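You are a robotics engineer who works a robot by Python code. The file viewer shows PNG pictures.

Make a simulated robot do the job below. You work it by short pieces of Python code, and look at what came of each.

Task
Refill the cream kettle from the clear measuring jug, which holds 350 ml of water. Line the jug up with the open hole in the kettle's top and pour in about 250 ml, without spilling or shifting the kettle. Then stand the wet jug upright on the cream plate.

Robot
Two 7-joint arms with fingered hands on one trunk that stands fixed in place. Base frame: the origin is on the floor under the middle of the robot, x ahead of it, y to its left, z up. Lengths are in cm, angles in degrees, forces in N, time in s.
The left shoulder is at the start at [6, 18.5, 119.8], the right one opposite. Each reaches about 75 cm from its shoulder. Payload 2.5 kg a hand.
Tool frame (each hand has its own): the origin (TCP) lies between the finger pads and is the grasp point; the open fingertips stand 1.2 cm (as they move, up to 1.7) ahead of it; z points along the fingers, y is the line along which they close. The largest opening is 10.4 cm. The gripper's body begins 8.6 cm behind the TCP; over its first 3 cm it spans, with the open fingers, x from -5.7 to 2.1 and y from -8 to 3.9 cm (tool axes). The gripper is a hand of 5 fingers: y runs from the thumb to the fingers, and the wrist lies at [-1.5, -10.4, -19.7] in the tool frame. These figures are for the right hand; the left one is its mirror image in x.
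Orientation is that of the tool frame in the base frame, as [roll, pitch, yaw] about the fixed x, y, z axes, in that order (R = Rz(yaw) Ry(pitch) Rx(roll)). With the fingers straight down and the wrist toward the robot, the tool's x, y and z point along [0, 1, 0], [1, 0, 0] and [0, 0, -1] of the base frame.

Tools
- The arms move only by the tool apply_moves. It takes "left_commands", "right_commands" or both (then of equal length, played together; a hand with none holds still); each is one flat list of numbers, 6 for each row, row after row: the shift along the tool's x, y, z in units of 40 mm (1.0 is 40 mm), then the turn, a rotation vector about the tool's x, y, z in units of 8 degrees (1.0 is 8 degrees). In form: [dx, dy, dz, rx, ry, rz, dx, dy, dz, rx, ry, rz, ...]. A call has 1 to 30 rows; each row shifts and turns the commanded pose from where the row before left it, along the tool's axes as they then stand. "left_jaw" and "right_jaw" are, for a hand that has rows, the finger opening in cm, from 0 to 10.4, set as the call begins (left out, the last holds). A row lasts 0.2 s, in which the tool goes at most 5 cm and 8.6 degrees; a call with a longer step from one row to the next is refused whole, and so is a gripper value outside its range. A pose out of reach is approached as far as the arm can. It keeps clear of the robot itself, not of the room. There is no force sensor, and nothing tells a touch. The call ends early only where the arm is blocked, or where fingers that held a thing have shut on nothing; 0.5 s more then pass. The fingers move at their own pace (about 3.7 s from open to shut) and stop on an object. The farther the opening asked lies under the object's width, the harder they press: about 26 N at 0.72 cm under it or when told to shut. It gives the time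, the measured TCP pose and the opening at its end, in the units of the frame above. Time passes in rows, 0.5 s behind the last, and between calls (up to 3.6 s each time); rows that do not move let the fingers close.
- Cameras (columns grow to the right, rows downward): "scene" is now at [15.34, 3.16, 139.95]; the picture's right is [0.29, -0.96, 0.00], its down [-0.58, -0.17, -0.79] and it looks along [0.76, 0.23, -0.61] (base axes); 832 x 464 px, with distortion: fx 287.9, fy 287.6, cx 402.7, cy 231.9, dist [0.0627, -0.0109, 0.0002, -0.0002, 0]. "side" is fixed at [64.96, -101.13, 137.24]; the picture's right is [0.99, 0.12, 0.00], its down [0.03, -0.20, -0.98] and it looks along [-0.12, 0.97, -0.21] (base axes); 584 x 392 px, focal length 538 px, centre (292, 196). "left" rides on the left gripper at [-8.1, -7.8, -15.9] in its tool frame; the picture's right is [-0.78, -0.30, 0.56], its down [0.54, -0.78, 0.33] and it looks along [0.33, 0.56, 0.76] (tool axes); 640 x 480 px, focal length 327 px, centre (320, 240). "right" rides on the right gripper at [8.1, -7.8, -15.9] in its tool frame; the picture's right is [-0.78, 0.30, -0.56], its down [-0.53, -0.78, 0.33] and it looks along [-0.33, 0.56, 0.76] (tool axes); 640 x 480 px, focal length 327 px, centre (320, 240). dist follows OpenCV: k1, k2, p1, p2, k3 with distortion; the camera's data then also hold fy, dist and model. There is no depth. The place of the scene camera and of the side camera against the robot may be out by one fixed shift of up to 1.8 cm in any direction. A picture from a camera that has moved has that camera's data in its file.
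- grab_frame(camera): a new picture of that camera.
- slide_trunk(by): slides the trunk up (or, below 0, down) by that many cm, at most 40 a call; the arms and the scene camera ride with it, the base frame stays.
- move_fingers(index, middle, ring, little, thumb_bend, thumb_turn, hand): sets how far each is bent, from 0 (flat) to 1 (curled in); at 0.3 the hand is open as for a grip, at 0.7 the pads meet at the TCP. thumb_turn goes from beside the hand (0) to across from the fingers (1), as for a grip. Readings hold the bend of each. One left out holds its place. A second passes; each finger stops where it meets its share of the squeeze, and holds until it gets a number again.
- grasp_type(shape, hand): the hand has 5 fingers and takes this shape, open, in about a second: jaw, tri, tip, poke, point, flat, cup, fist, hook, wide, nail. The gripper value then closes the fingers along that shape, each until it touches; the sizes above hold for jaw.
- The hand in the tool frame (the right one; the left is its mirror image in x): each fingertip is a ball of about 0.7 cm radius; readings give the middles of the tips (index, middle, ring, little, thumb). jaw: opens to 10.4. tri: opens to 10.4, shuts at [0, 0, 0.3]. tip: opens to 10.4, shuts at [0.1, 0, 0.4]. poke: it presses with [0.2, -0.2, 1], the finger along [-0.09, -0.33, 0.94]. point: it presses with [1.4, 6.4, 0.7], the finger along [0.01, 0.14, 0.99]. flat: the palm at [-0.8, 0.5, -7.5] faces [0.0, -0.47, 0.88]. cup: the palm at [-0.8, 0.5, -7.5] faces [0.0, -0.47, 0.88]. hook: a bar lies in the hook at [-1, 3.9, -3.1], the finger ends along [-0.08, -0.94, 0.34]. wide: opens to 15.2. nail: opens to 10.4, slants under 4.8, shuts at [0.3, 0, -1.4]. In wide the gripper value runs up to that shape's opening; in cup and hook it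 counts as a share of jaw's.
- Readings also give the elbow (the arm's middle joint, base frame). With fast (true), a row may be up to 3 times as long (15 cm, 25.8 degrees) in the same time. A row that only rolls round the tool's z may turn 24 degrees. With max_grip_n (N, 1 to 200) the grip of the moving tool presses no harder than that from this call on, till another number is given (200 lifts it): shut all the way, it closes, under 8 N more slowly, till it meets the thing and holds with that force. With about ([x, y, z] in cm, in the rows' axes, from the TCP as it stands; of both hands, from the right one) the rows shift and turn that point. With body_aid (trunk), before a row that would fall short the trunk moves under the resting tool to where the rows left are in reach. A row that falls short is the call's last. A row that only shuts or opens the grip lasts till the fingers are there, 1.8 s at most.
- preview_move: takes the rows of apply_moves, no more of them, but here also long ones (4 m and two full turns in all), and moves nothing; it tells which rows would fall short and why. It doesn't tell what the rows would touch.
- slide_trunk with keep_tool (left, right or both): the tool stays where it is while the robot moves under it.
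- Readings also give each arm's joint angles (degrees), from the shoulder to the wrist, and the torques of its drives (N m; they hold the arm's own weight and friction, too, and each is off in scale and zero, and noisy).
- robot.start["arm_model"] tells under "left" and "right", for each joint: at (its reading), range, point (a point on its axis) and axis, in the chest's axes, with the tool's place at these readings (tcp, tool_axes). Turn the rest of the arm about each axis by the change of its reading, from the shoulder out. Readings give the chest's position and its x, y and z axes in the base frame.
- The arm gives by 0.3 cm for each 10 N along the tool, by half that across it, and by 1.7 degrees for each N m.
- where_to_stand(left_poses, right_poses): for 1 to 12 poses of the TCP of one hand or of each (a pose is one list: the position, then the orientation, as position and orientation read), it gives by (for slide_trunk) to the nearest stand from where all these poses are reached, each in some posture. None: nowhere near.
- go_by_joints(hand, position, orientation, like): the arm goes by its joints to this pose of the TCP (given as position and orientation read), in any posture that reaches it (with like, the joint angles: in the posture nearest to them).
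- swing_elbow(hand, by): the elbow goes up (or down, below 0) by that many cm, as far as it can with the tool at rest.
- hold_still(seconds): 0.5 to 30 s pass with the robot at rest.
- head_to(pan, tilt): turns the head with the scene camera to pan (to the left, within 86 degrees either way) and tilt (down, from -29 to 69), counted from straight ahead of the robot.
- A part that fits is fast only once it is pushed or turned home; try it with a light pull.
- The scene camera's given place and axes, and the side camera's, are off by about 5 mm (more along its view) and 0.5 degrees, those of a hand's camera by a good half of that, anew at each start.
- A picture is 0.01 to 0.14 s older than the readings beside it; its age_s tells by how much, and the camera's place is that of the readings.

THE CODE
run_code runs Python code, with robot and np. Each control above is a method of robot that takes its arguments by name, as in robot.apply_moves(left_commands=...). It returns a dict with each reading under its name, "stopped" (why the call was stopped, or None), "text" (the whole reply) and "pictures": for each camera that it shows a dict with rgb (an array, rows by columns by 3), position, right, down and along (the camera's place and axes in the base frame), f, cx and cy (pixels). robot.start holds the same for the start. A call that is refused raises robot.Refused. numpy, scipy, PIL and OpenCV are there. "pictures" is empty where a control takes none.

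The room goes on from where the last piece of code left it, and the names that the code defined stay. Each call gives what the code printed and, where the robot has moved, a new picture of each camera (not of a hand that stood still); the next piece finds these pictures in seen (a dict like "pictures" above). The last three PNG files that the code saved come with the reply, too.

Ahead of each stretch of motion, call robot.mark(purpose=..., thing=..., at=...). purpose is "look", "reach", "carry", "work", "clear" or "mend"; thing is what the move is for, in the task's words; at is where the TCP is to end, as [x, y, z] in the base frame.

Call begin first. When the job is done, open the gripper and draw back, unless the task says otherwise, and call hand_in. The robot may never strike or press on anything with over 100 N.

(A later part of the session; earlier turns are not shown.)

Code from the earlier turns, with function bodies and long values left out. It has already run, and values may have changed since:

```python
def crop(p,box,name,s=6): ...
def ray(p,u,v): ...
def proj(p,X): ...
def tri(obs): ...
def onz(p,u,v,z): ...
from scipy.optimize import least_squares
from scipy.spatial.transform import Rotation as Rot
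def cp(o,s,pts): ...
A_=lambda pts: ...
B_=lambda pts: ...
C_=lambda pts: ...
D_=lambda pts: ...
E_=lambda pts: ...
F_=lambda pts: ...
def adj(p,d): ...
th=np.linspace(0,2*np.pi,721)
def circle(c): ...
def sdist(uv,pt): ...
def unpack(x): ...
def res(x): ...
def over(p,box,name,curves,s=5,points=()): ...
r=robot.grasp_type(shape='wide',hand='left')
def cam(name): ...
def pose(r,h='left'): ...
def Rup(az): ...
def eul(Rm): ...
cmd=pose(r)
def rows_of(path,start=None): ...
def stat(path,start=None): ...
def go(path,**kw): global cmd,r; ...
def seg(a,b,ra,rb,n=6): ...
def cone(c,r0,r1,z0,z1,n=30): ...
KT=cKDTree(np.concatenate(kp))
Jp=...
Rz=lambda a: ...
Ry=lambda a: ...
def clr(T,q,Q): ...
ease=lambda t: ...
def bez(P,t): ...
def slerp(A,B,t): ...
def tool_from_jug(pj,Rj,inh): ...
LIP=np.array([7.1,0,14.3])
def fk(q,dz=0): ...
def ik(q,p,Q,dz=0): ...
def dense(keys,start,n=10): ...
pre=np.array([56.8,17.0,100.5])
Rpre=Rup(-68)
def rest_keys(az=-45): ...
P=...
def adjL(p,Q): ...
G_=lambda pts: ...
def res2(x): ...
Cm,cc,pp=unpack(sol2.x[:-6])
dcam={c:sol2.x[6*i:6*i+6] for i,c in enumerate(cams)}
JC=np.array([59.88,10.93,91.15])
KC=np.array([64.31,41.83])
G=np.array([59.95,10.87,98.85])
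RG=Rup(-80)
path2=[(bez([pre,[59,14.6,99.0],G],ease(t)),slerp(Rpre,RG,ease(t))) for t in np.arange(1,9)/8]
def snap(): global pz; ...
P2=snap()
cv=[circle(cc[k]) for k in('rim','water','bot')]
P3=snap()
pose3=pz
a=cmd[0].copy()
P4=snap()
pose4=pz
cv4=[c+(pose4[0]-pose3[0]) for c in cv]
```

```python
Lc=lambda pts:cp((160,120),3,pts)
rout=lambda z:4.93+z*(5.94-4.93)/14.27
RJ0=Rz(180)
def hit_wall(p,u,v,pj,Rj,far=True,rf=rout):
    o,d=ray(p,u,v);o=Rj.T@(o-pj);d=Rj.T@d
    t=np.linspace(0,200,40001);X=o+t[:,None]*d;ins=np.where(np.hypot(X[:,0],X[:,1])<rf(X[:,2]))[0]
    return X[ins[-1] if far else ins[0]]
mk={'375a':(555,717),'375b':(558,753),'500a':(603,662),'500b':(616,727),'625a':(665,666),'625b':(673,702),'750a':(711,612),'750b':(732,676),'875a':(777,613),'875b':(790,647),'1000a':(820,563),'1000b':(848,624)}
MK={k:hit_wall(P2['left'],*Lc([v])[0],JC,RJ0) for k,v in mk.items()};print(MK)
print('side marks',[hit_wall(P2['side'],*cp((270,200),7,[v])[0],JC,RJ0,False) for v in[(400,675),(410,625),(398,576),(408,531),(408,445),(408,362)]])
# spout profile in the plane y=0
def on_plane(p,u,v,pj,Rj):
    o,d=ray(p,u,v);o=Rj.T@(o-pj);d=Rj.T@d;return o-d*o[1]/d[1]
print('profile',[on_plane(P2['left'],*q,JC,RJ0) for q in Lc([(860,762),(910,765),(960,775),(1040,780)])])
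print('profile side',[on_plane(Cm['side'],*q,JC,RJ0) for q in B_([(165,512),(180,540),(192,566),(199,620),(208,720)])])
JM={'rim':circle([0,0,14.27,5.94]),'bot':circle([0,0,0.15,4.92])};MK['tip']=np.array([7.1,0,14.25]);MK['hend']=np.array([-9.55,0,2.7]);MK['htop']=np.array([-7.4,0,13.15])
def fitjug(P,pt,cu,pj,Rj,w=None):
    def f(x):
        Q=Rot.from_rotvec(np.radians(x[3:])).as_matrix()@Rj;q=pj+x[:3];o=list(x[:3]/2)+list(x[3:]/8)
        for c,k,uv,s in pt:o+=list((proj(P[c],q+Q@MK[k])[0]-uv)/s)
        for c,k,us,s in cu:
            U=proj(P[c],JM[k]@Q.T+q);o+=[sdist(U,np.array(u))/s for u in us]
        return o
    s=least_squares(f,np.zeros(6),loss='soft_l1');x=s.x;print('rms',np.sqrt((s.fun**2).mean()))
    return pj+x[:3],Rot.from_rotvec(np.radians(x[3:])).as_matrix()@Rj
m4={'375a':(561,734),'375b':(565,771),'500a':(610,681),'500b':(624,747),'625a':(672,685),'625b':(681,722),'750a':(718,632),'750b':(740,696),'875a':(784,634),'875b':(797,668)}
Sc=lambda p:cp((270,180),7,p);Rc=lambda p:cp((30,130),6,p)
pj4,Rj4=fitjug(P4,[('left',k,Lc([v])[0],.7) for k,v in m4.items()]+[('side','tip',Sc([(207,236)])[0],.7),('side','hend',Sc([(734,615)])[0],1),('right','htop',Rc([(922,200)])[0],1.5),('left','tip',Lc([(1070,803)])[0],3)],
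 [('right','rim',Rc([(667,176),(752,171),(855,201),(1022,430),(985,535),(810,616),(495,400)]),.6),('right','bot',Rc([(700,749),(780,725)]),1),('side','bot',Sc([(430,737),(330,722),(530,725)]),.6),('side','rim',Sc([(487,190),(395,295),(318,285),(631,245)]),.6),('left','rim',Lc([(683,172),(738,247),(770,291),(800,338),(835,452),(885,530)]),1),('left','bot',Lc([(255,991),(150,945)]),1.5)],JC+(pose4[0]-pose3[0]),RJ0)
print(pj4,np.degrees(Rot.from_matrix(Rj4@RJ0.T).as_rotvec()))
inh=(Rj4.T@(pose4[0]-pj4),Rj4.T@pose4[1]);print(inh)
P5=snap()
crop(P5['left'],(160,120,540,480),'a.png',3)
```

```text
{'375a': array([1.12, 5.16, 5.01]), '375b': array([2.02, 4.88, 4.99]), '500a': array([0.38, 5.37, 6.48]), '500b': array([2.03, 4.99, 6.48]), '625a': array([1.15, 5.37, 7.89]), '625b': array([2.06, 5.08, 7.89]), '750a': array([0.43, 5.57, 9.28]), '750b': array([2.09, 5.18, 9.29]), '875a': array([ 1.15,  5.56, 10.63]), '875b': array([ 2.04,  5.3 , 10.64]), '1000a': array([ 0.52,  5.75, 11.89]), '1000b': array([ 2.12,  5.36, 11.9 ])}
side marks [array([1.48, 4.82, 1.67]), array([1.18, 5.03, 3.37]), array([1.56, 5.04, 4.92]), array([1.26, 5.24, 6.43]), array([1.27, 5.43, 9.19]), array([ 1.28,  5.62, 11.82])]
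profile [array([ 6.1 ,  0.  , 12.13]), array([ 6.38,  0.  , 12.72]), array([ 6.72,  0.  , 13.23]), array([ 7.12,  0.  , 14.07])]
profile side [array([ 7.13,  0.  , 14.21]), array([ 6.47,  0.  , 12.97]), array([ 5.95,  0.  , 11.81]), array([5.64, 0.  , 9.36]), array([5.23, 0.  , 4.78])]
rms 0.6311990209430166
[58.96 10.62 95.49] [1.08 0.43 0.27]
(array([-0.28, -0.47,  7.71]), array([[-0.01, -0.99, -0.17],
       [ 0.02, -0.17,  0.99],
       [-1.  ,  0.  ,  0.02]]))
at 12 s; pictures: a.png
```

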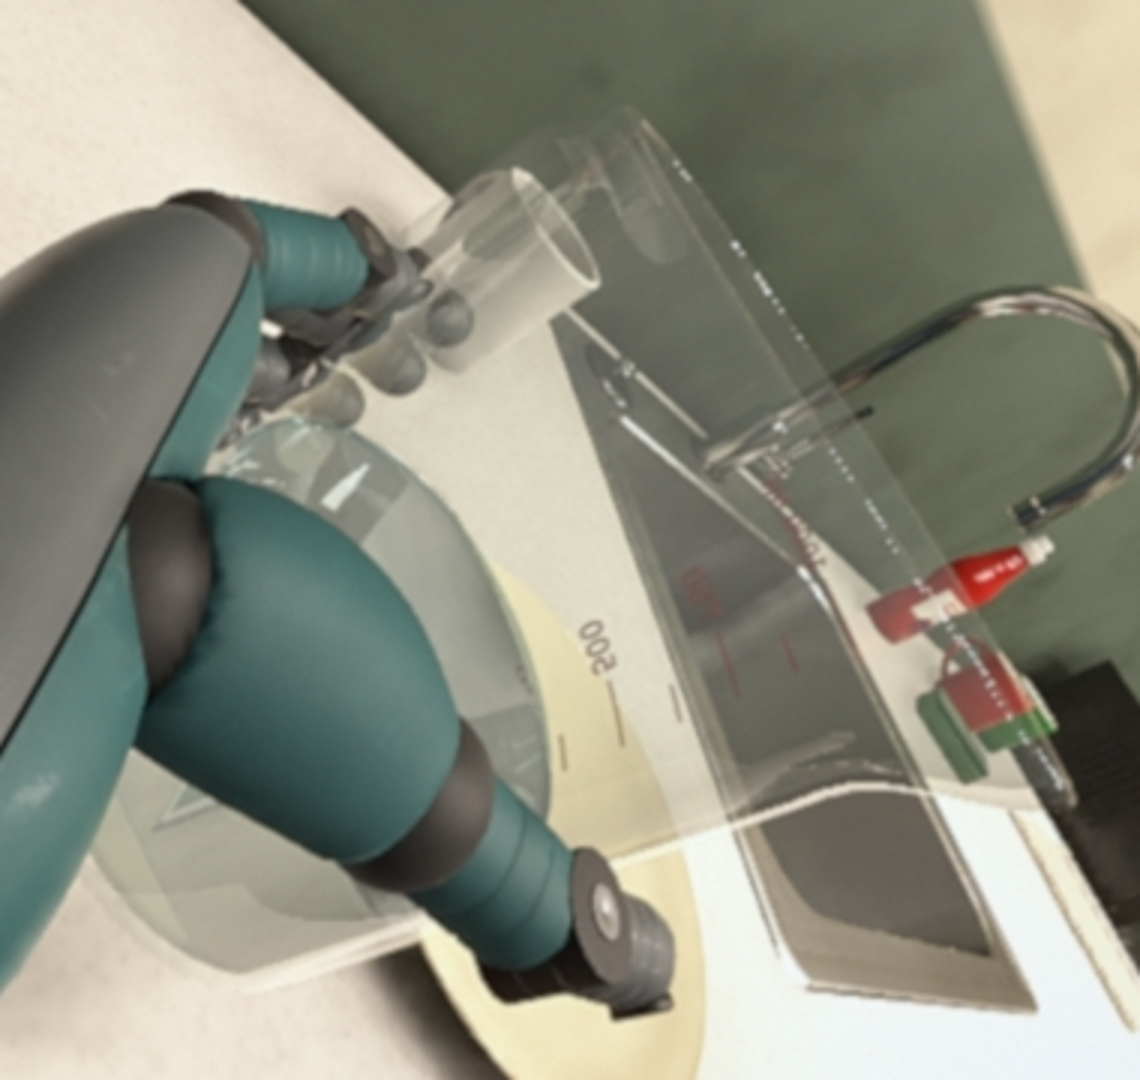

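```python
zs=np.array([1.72,3.40,4.73,5.0,6.48,7.89,9.28,10.63,11.9]);vs=np.array([125,250,350,375,500,625,750,875,1000])
def vol(x,z): r0,k,z0=x;h=z-z0;r1=r0+k*h;return np.pi*h*(r0*r0+r0*r1+r1*r1)/3
s=least_squares(lambda x:np.r_[(vol(x,zs)-vs)/3,(x[1]-.071)/.005,(x[0]+x[1]*4.7-5.08)/.03],[4.7,.07,.1]);print(s.x,s.fun);ri0,rk,zf=s.x
rin=lambda z:ri0+rk*(z-zf)
zz=np.linspace(zf,14.27,600)
def Vplane(tilt,d):  # volume with n.X<=d, n=up in the jug frame
    t=np.radians(tilt);R_=rin(zz);x0=np.clip((zz*np.cos(t)-d)/max(np.sin(t),1e-4)/R_,-1,1)
    return (R_**2*(np.arccos(x0)-x0*np.sqrt(1-x0**2))).mean()*(14.27-zf)
lev=lambda t,x,z:-x*np.sin(np.radians(t))+z*np.cos(np.radians(t))
for t in range(50,88,2): print(t,[round(Vplane(t,lev(t,*l))) for l in((7.0,14.27),(5.77,14.27),(5.56,11.3))])
def jclr(pj,Rj): return KT.query(Jp@Rj.T+pj)[0].min()
H=[]
for x in(-.6,1.1,2.8,4.5): H+=seg([x,2.8,-8.45],[x,6,-4.6],1.3,1.1)+seg([x,6,-4.6],[x,6.5,-1.7],1.1,1)+seg([x,6.5,-1.7],[x,5.7,.3],1,.8)+seg([x,-4,-12],[x,2.8,-8.45],1.7,1.5)
H+=seg([0,-3,-10],[0,-4.3,-5.5],1.7,1.15)+seg([0,-4.3,-5.5],[0,-6.2,-2.5],1.1,.95)+seg([0,-6.2,-2.5],[0,-6.95,-.2],.95,.8)
H+=seg([1.5,-5.5,-13.2],[1.5,-10.4,-19.7],3.2,3.6)+seg([-8.4,-8.3,-16.6],[-2,-7.8,-15.9],2.3,1.5,4)
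H=np.array(H)
AZ=-45;fw=Rz(AZ)[:,0]
def pourpose(t,back,z):
    Rj=Rz(AZ)@Ry(t);l=np.array([*KC,z])-back*fw;return l-Rj@LIP,Rj
for t,b,z in[(0,12,120),(20,7,119),(35,4.5,117.5),(45,3,116),(52,2.5,115),(56,2.5,114.5),(62,2.5,114),(70,2.5,113.5),(80,2.5,113.2)]:
    J=pourpose(t,b,z);T=tool_from_jug(*J,inh);print(t,T[0],round(jclr(*J),1),round(clr(KT,*T),1))
```

```text
[4.73 0.07 0.03] [-1.13 -0.26  1.63  0.62  0.13 -0.64 -0.38  0.24 -0.21  0.73 -0.02]
50 [477, 604, 374]
52 [429, 563, 341]
54 [381, 519, 309]
56 [335, 473, 279]
58 [290, 428, 250]
60 [248, 383, 222]
62 [208, 340, 195]
64 [171, 298, 170]
66 [137, 258, 147]
68 [106, 220, 125]
70 [78, 185, 104]
72 [54, 151, 85]
74 [33, 120, 67]
76 [17, 91, 51]
78 [6, 65, 36]
80 [0, 42, 23]
82 [0, 23, 12]
84 [0, 8, 4]
86 [0, 0, 0]
0 [ 50.28  55.2  113.41] 7.0 5.5
20 [ 52.54  52.94 115.33] 4.7 2.8
35 [ 53.85  51.63 116.34] 3.6 1.7
45 [ 54.88  50.6  116.56] 2.5 0.7
52 [ 55.33  50.15 116.76] 2.1 0.6
56 [ 55.43  50.05 116.93] 2.1 0.8
62 [ 55.65  49.83 117.42] 2.2 1.1
70 [ 56.05  49.43 118.18] 2.4 1.5
80 [ 56.72  48.76 119.32] 2.4 2.1
at 12 s; pictures: none, as the robot has not moved
```

```python
Jend=pourpose(20,7.5,120.5);Tend=tool_from_jug(*Jend,inh)
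def jug_from_tool(p,Q,inh): Rj=Q@inh[1].T;return p-Rj@inh[0],Rj
def carry(N,c1,c2):
    out=[]
    for t in np.arange(1,N+1)/N:
        s=ease(t);Rj=Rz(180+135*s)@Ry(20*ease(np.clip((t-.55)/.45,0,1)))
        Q=Rj@slerp(RJ0.T@cmd[1],inh[1],min(1,2*t))
        out.append((bez([cmd[0],c1,c2,Tend[0]],s),Q))
    return out
for c1,c2 in[([50,14,117],[40,42,117]),([52,14,120],[42,42,120]),([48,16,114],[40,44,114])]:
    pa=carry(30,c1,c2);q=np.array(r['left_joint angles']);qs=[]
    for a in pa:q=ik(q,*a);qs.append(q)
    qs=np.array(qs)
    print(stat(pa),'hand',round(min(clr(KT,*a) for a in pa),1),'jug',round(min(jclr(*jug_from_tool(*a,inh)) for a in pa),1),qs.min(0).round(),qs.max(0).round(),abs(np.diff(qs,axis=0)).max(0).round())
    print(robot.preview_move(left_commands=rows_of(pa))['text'].split('\n')[0])
    print(robot.preview_move(left_commands=rows_of(pa[1::2]+[tool_from_jug(*pourpose(*k),inh) for k in[(35,4.5,118.5),(45,2.5,117.3),(56,2.3,115.5),(70,2.3,114),(80,2.3,113.5)]]))['text'].split('\n')[0])
```

```text
(30, np.float64(2.76), np.float64(6.74)) hand 4.2 jug 3.8 [   7.  -20.   -1.   70. -120.  -54.   18.] [ 48.  20.  41. 140.  93. -29. 152.] [ 5.  5.  4.  7. 16.  6. 13.]
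every row is in reach
every row is in reach
(30, np.float64(2.76), np.float64(6.74)) hand 4.2 jug 2.5 [  12.  -12.   -2.   70. -112.  -60.   18.] [ 46.  20.  31. 138.  93. -36. 149.] [ 3.  4.  3.  7. 12.  4. 11.]
every row is in reach
every row is in reach
(30, np.float64(2.75), np.float64(6.74)) hand 4.2 jug 4.2 [   2.  -27.   -1.   70. -129.  -50.   18.] [ 51.  20.  57. 139.  93. -14. 155.] [ 8.  6.  8.  7. 31.  9. 24.]
every row is in reach
every row is in reach
at 12 s; pictures: scene, side
```

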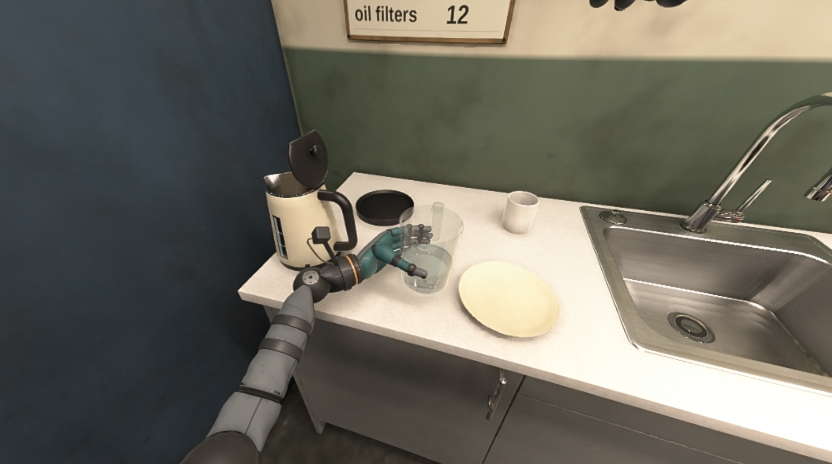

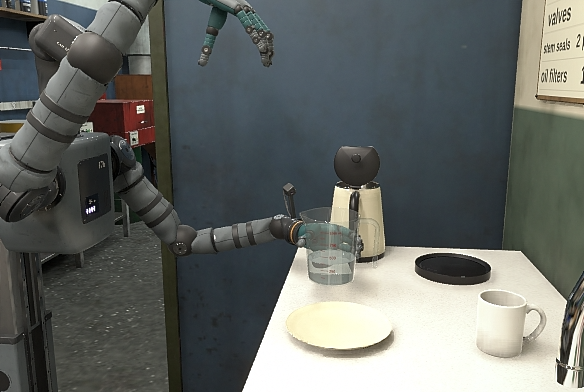

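```python
pa=carry(30,[50,14,118.5],[40,42,118.5])
pv=robot.preview_move(left_commands=rows_of(pa))['text'];print(pv,min(jclr(*jug_from_tool(*a,inh)) for a in pa))
if pv.startswith('every'):
    robot.mark(purpose="carry",thing="clear measuring jug",at=[float(v) for v in pa[-1][0]])
    go(pa)
P6=snap();pose6=pz
def jcurves(J): return [JM[k]@J[1].T+J[0] for k in JM]
def jpts(J): return [J[0]+J[1]@v for v in MK.values()]
J6=jug_from_tool(*pose6,inh);kc=[circle(cc['ktop']),circle(cc['kbase'])]
over(P6['left'],(160,120,640,480),'a.png',jcurves(J6)+kc,3,jpts(J6))
over(P6['side'],(250,120,400,270),'b.png',jcurves(J6)+kc,6)
over(P6['scene'],(150,80,370,290),'c.png',jcurves(J6)+kc,5)
```

```text
every row is in reach
left fingertips at the last pose, as now bent (base frame): [[47.8, 56.5, 119.2], [47.7, 57.0, 117.6], [47.2, 57.2, 116.0], [46.0, 56.0, 114.3], [57.3, 49.6, 114.2]] 3.7715966197204582
stopped: None | t 19.0 pos [ 52.08  53.37 116.61] err [-0.1   0.07 -0.22] rot err [-0.09  0.08 -0.21]
left_grip_width 11.05
left_bend [0.33, 0.32, 0.34, 0.35, 0.13, 0.97]
left_fingertips [[-0.52, 5.65, 0.13], [1.25, 5.69, 0.5], [2.79, 5.39, 0.11], [4.31, 5.28, -1.62], [0.0, -6.86, -0.33]]
left_joint angles [40.6, 18.1, 5.2, 72.1, -88.6, -73.1, 145.1]
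left_joint torques [12.7, 4.8, -0.52, 5.92, -1.92, 0.88, 0.08]
left_elbow [24.42, 27.02, 101.5]
chest position [0.43, 0.15, 119.69]
at 19 s; pictures: scene, left, side, a.png, b.png, c.png
```

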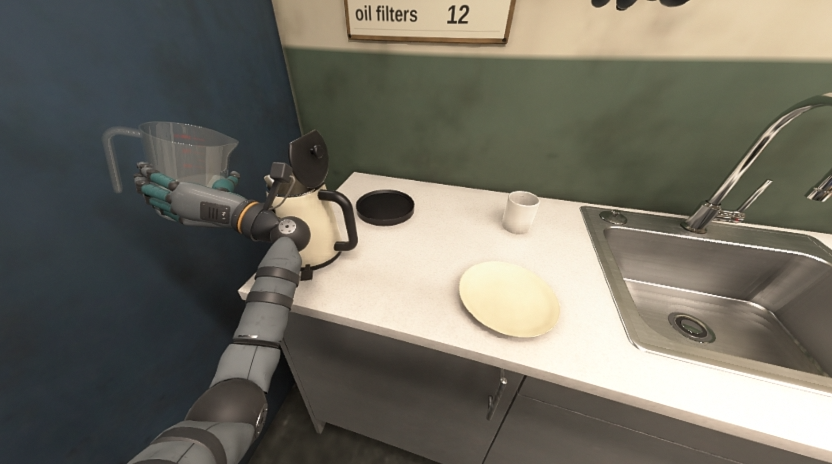

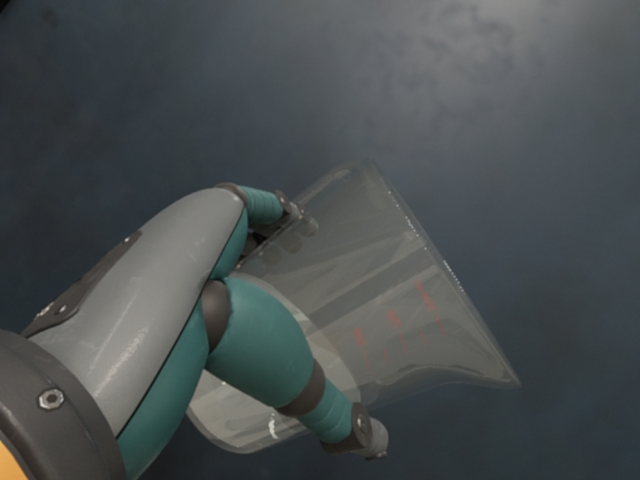

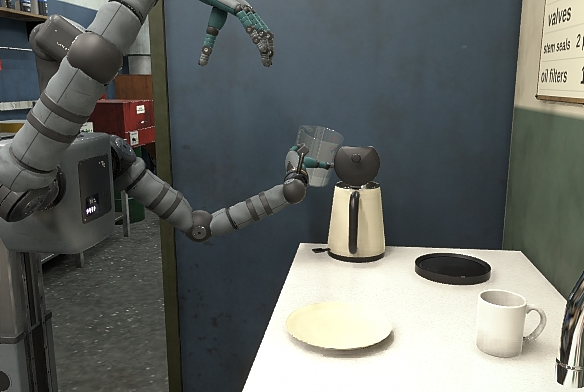

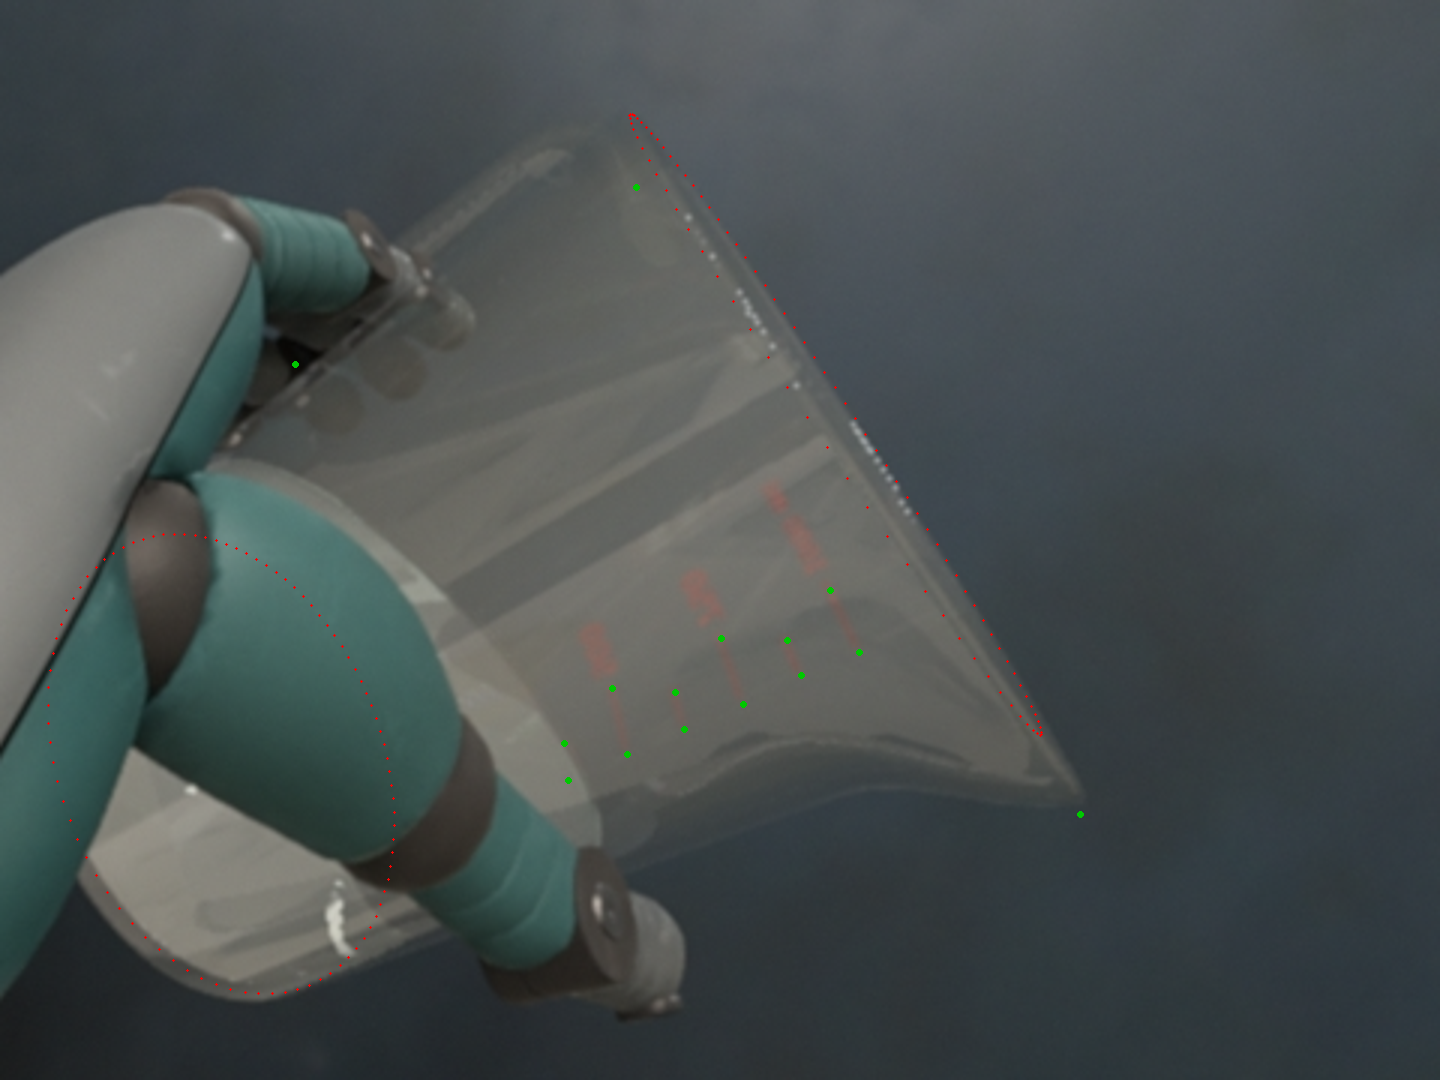

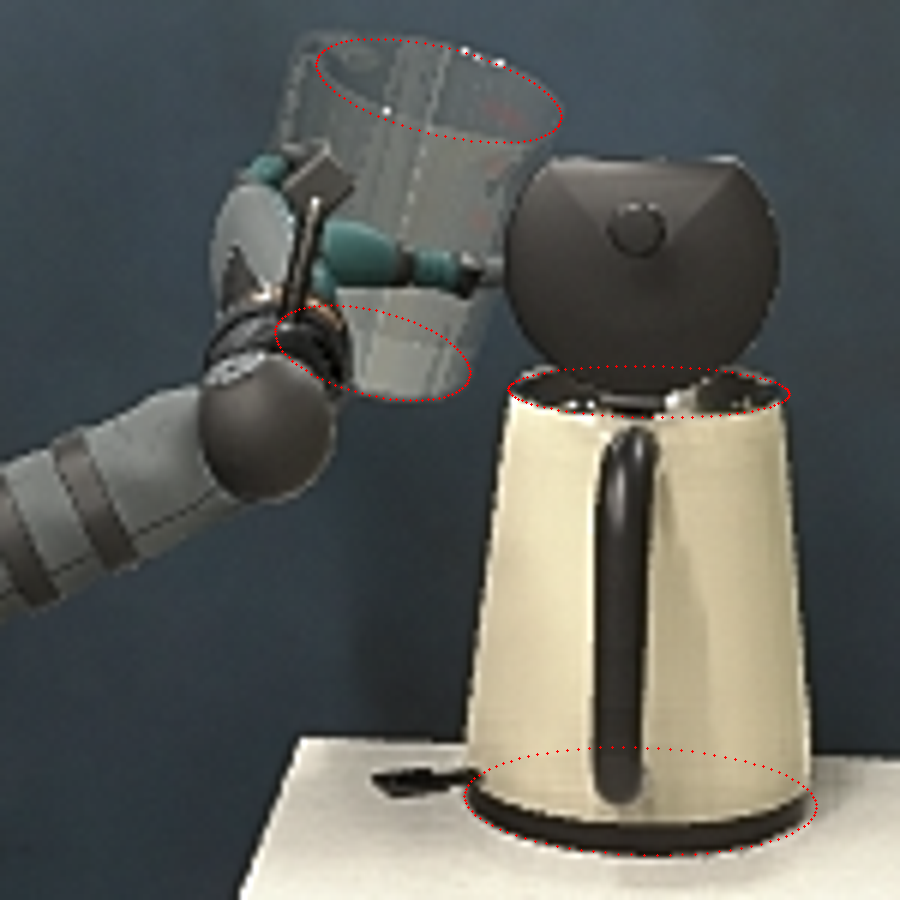

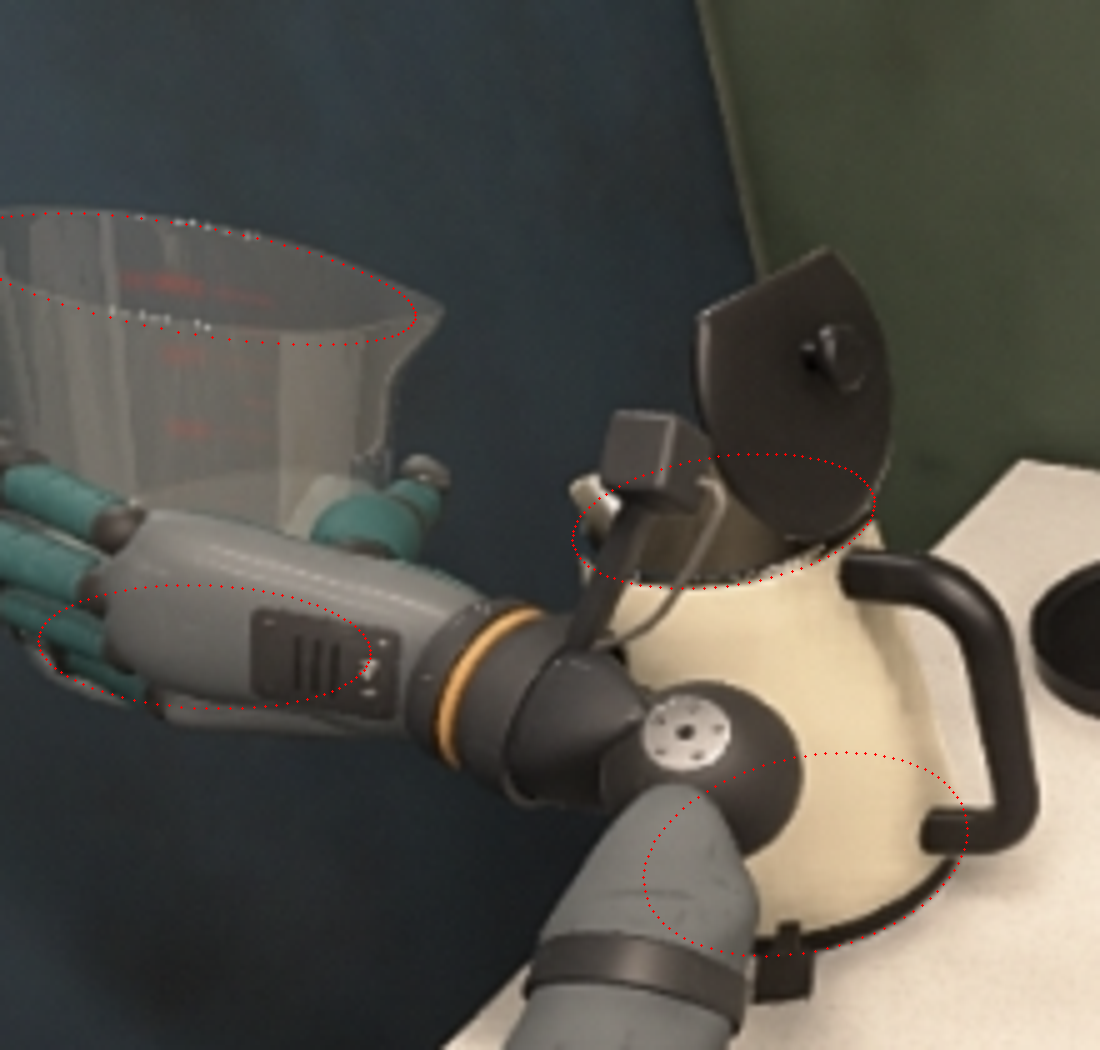

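```python
from scipy.interpolate import PchipInterpolator
tab=np.array([(20,7.5,120.5),(35,4.4,118.7),(46,2.6,117.3),(52,2.3,116.4),(56,2.3,115.8),(62,2.3,115.1),(70,2.2,114.4),(82,2.2,113.9)])
bz=PchipInterpolator(tab[:,0],tab[:,1:])
def TP(t): return tool_from_jug(*pourpose(t,*bz(t)),inh)
print([(t,round(float(clr(KT,*TP(t))),1),round(float(jclr(*pourpose(t,*bz(t)))),1)) for t in range(20,82,5)])
from scipy.optimize import brentq
def waterline(J,V):
    n=J[1].T@[0,0,1.];t=np.degrees(np.arccos(n[2]));d=brentq(lambda d:Vplane(t,d)-V,-8,15)
    c=n[0]*np.cos(th)+n[1]*np.sin(th);z=(d-c*(ri0-rk*zf))/(n[2]+c*rk);ok=(z>=zf)&(z<=14.3)
    X=np.stack([rin(z)*np.cos(th),rin(z)*np.sin(th),z],1)[ok]
    if not ok.all() and t>5:
        m=n[:2]/np.linalg.norm(n[:2]);e=(d-n[2]*zf)/np.linalg.norm(n[:2])
        if abs(e)<ri0:
            h=np.sqrt(ri0**2-e*e);X=np.r_[X,[[*(m*e+np.array([-m[1],m[0]])*s),zf] for s in np.linspace(-h,h,100)]]
    return X@J[1].T+J[0]
def tilt_of(J): return np.degrees(np.arccos(J[1][2,2]))
def look(V):
    global P,J
    P=snap();J=jug_from_tool(*pz,inh);print('tilt',tilt_of(J).round(2),'lip',J[0]+J[1]@LIP)
    w=[waterline(J,v) for v in V]
    over(P['left'],(160,140,560,480),'a.png',w,3,jpts(J))
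    over(P['side'],(270,120,390,220),'b.png',w,8)
    over(P['scene'],(170,100,350,250),'c.png',w,6,[J[0]+J[1]@LIP,[*(J[0]+J[1]@LIP)[:2],111]])
pa=[TP(20+27*ease(t)) for t in np.arange(1,11)/10]
robot.mark(purpose="work",thing="line the jug up with the open hole in the kettle's top",at=[float(v) for v in pa[-1][0]])
go(pa);look([350]);P7,J7=P,J
```

```text
[(20, 4.2, 5.8), (25, 3.5, 5.2), (30, 2.9, 4.7), (35, 2.4, 4.2), (40, 1.9, 3.8), (45, 1.6, 3.4), (50, 1.3, 3.2), (55, 1.3, 3.1), (60, 1.4, 3.1), (65, 1.5, 3.1), (70, 1.7, 2.8), (75, 2.0, 2.5), (80, 2.3, 2.1)]
stopped: None | t 21.4 pos [ 55.16  50.39 117.93] err [-0.07  0.14 -0.13] rot err [-0.12 -0.01  0.01]
left_grip_width 11.01
left_bend [0.33, 0.32, 0.34, 0.35, 0.13, 0.96]
left_fingertips [[-0.52, 5.65, 0.13], [1.08, 5.56, 0.49], [2.79, 5.39, 0.11], [4.31, 5.28, -1.62], [0.0, -6.86, -0.33]]
left_joint angles [38.2, 23.3, -3.9, 68.0, -98.1, -68.7, 137.8]
left_joint torques [12.96, 4.89, 0.9, 6.02, -1.77, 0.24, 0.05]
left_elbow [22.9, 29.04, 101.46]
chest position [0.43, 0.15, 119.69]
tilt 46.91 lip [ 62.45  43.76 117.04]
at 22 s; pictures: scene, left, side, a.png, b.png, c.png
```

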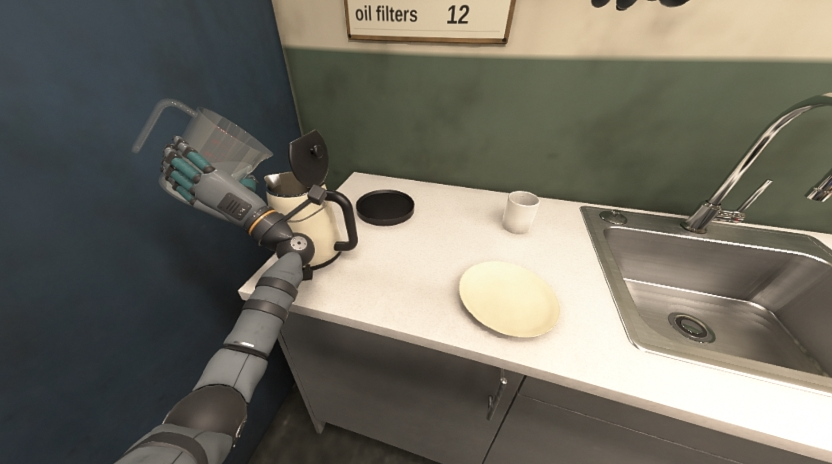

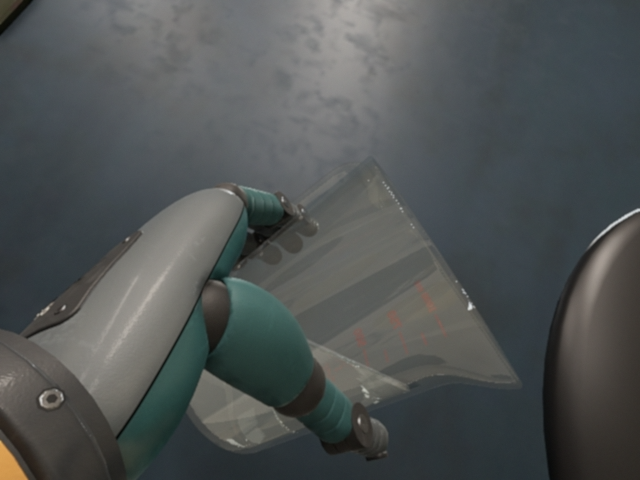

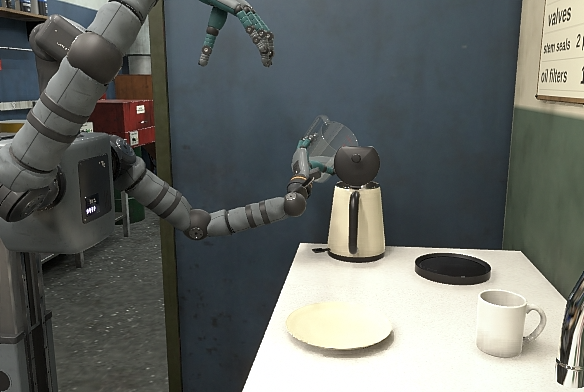

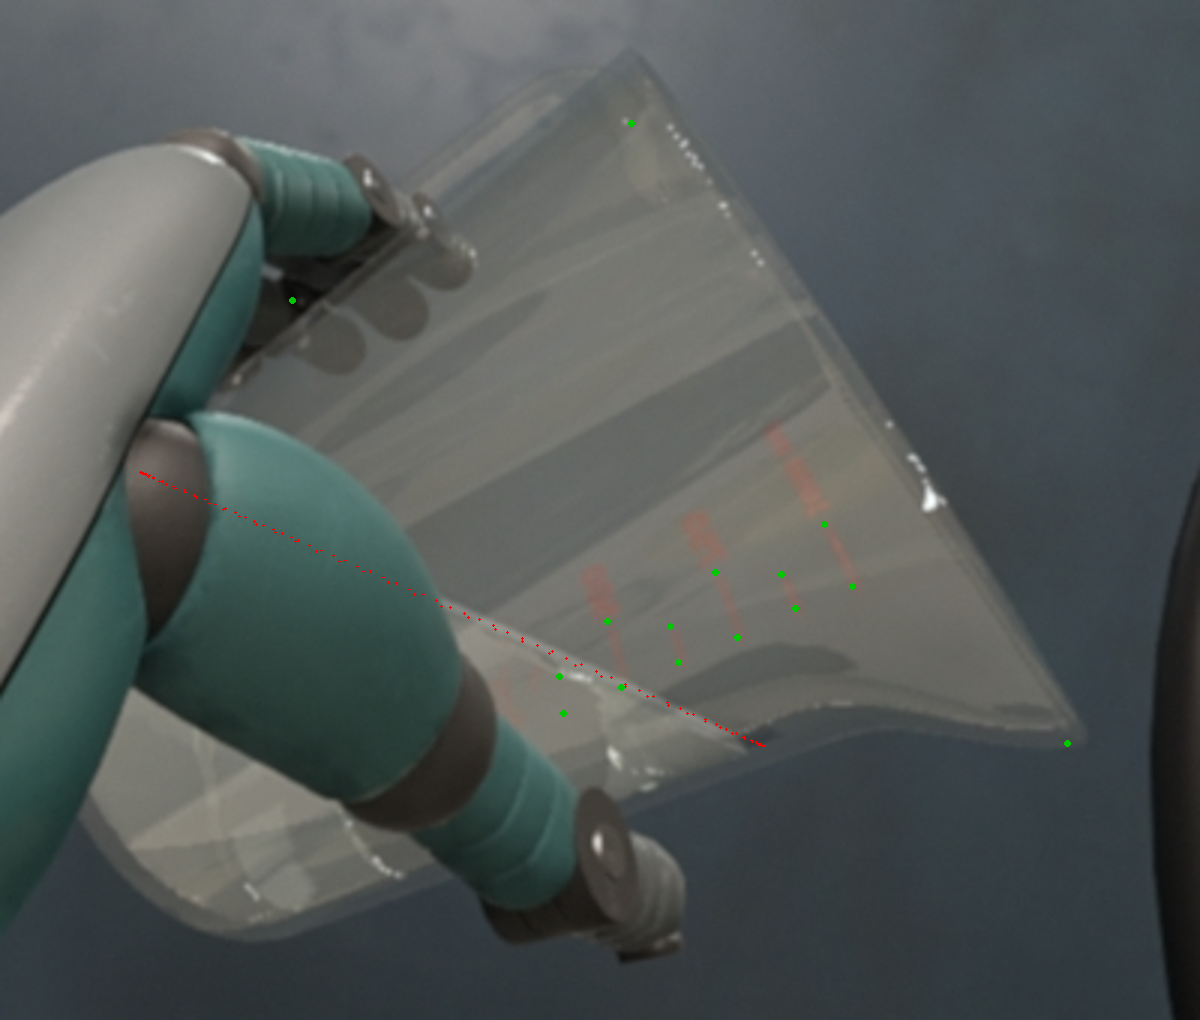

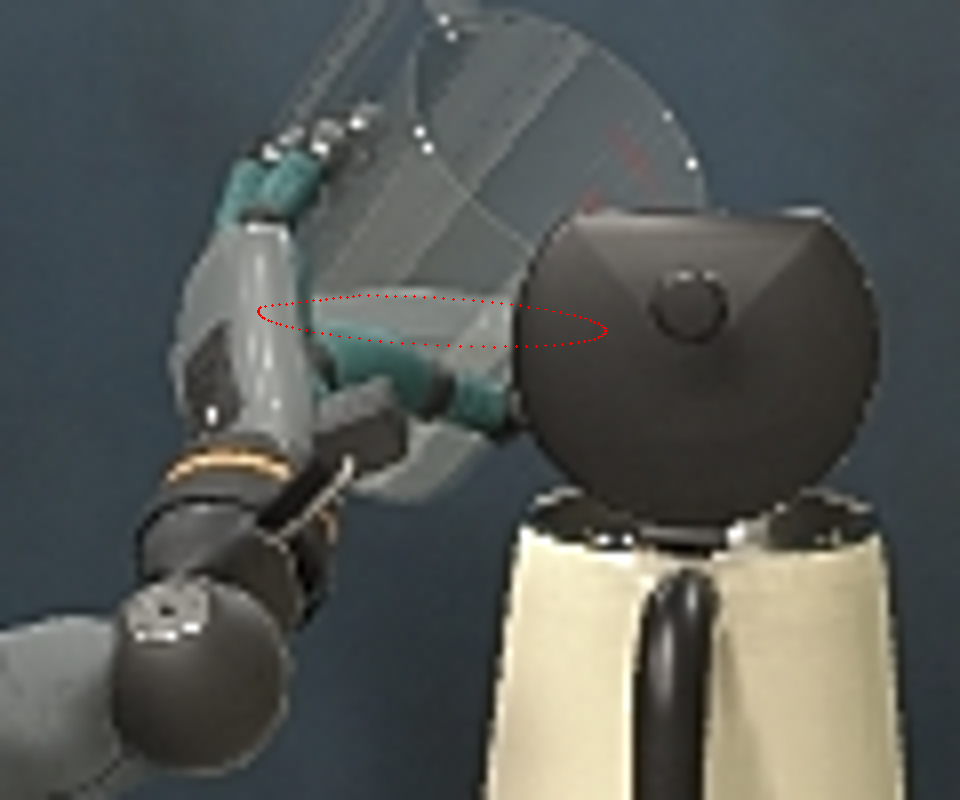

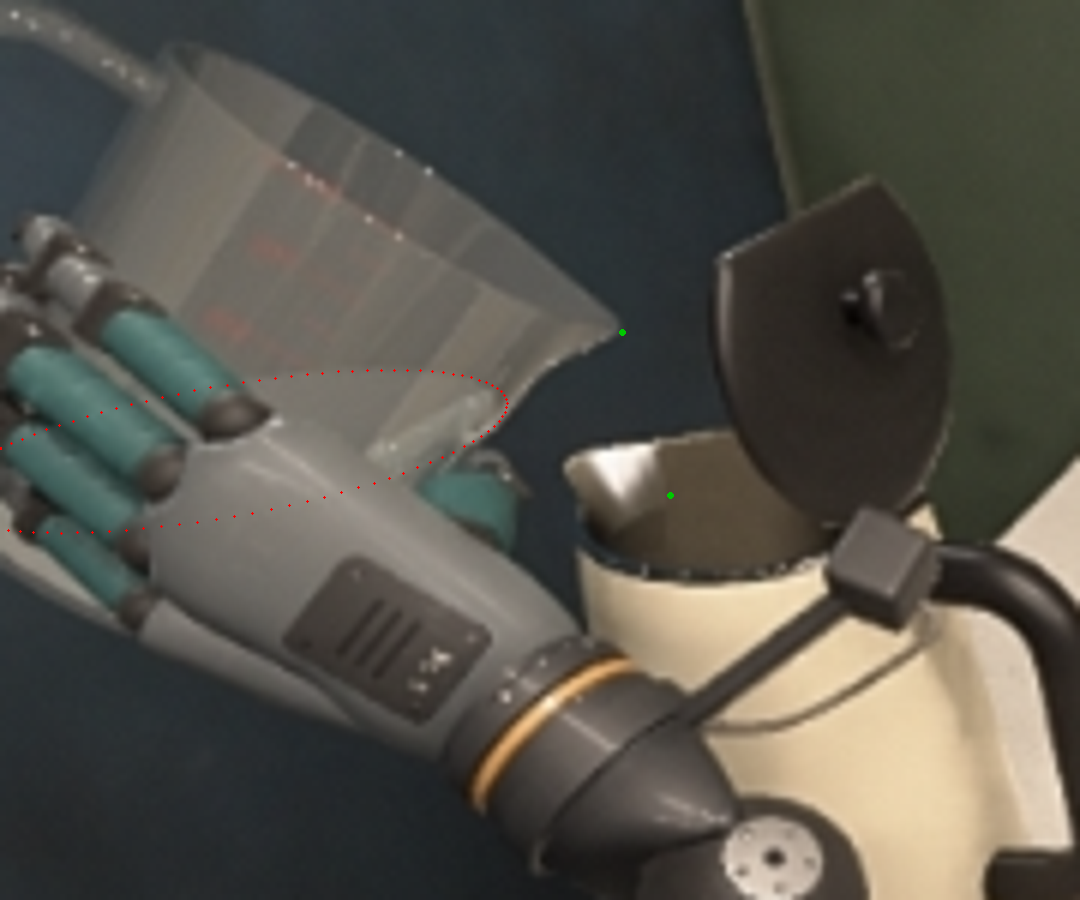

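```python
def ramp(a,b,n,k=3):
    w=np.minimum(1,np.minimum(np.arange(1,n+1),np.arange(n,0,-1))/k);return a+(b-a)*np.cumsum(w)/w.sum()
robot.mark(purpose="work",thing="pour about 250 ml from the measuring jug into the cream kettle",at=[float(v) for v in TP(71)[0]])
rr=go([TP(t) for t in ramp(47,60,20)]);print(rr['pictures'].keys())
look([248,350]);P8,J8=P,J
if 'scene' in rr['pictures']: crop(rr['pictures']['scene'],(230,130,340,220),'b.png',8)
```

```text
stopped: None | t 26.2 pos [ 55.68  49.85 118.2 ] err [-0.03  0.08 -0.21] rot err [-0.16 -0.39 -0.06]
left_grip_width 10.41
left_bend [0.33, 0.33, 0.34, 0.35, 0.12, 0.96]
left_fingertips [[-0.58, 5.73, 0.14], [1.14, 5.48, 0.46], [2.79, 5.39, 0.11], [4.31, 5.28, -1.62], [-0.07, -6.99, -0.3]]
left_joint angles [35.0, 27.7, -6.5, 69.8, -100.7, -64.6, 133.4]
left_joint torques [11.59, 6.24, 1.36, 5.27, -1.68, -0.02, 0.13]
left_elbow [21.24, 30.84, 101.35]
chest position [0.43, 0.15, 119.69]
dict_keys([])
tilt 59.61 lip [ 62.67  43.52 115.17]
at 27 s; pictures: scene, left, side, a.png, b.png, c.png
```

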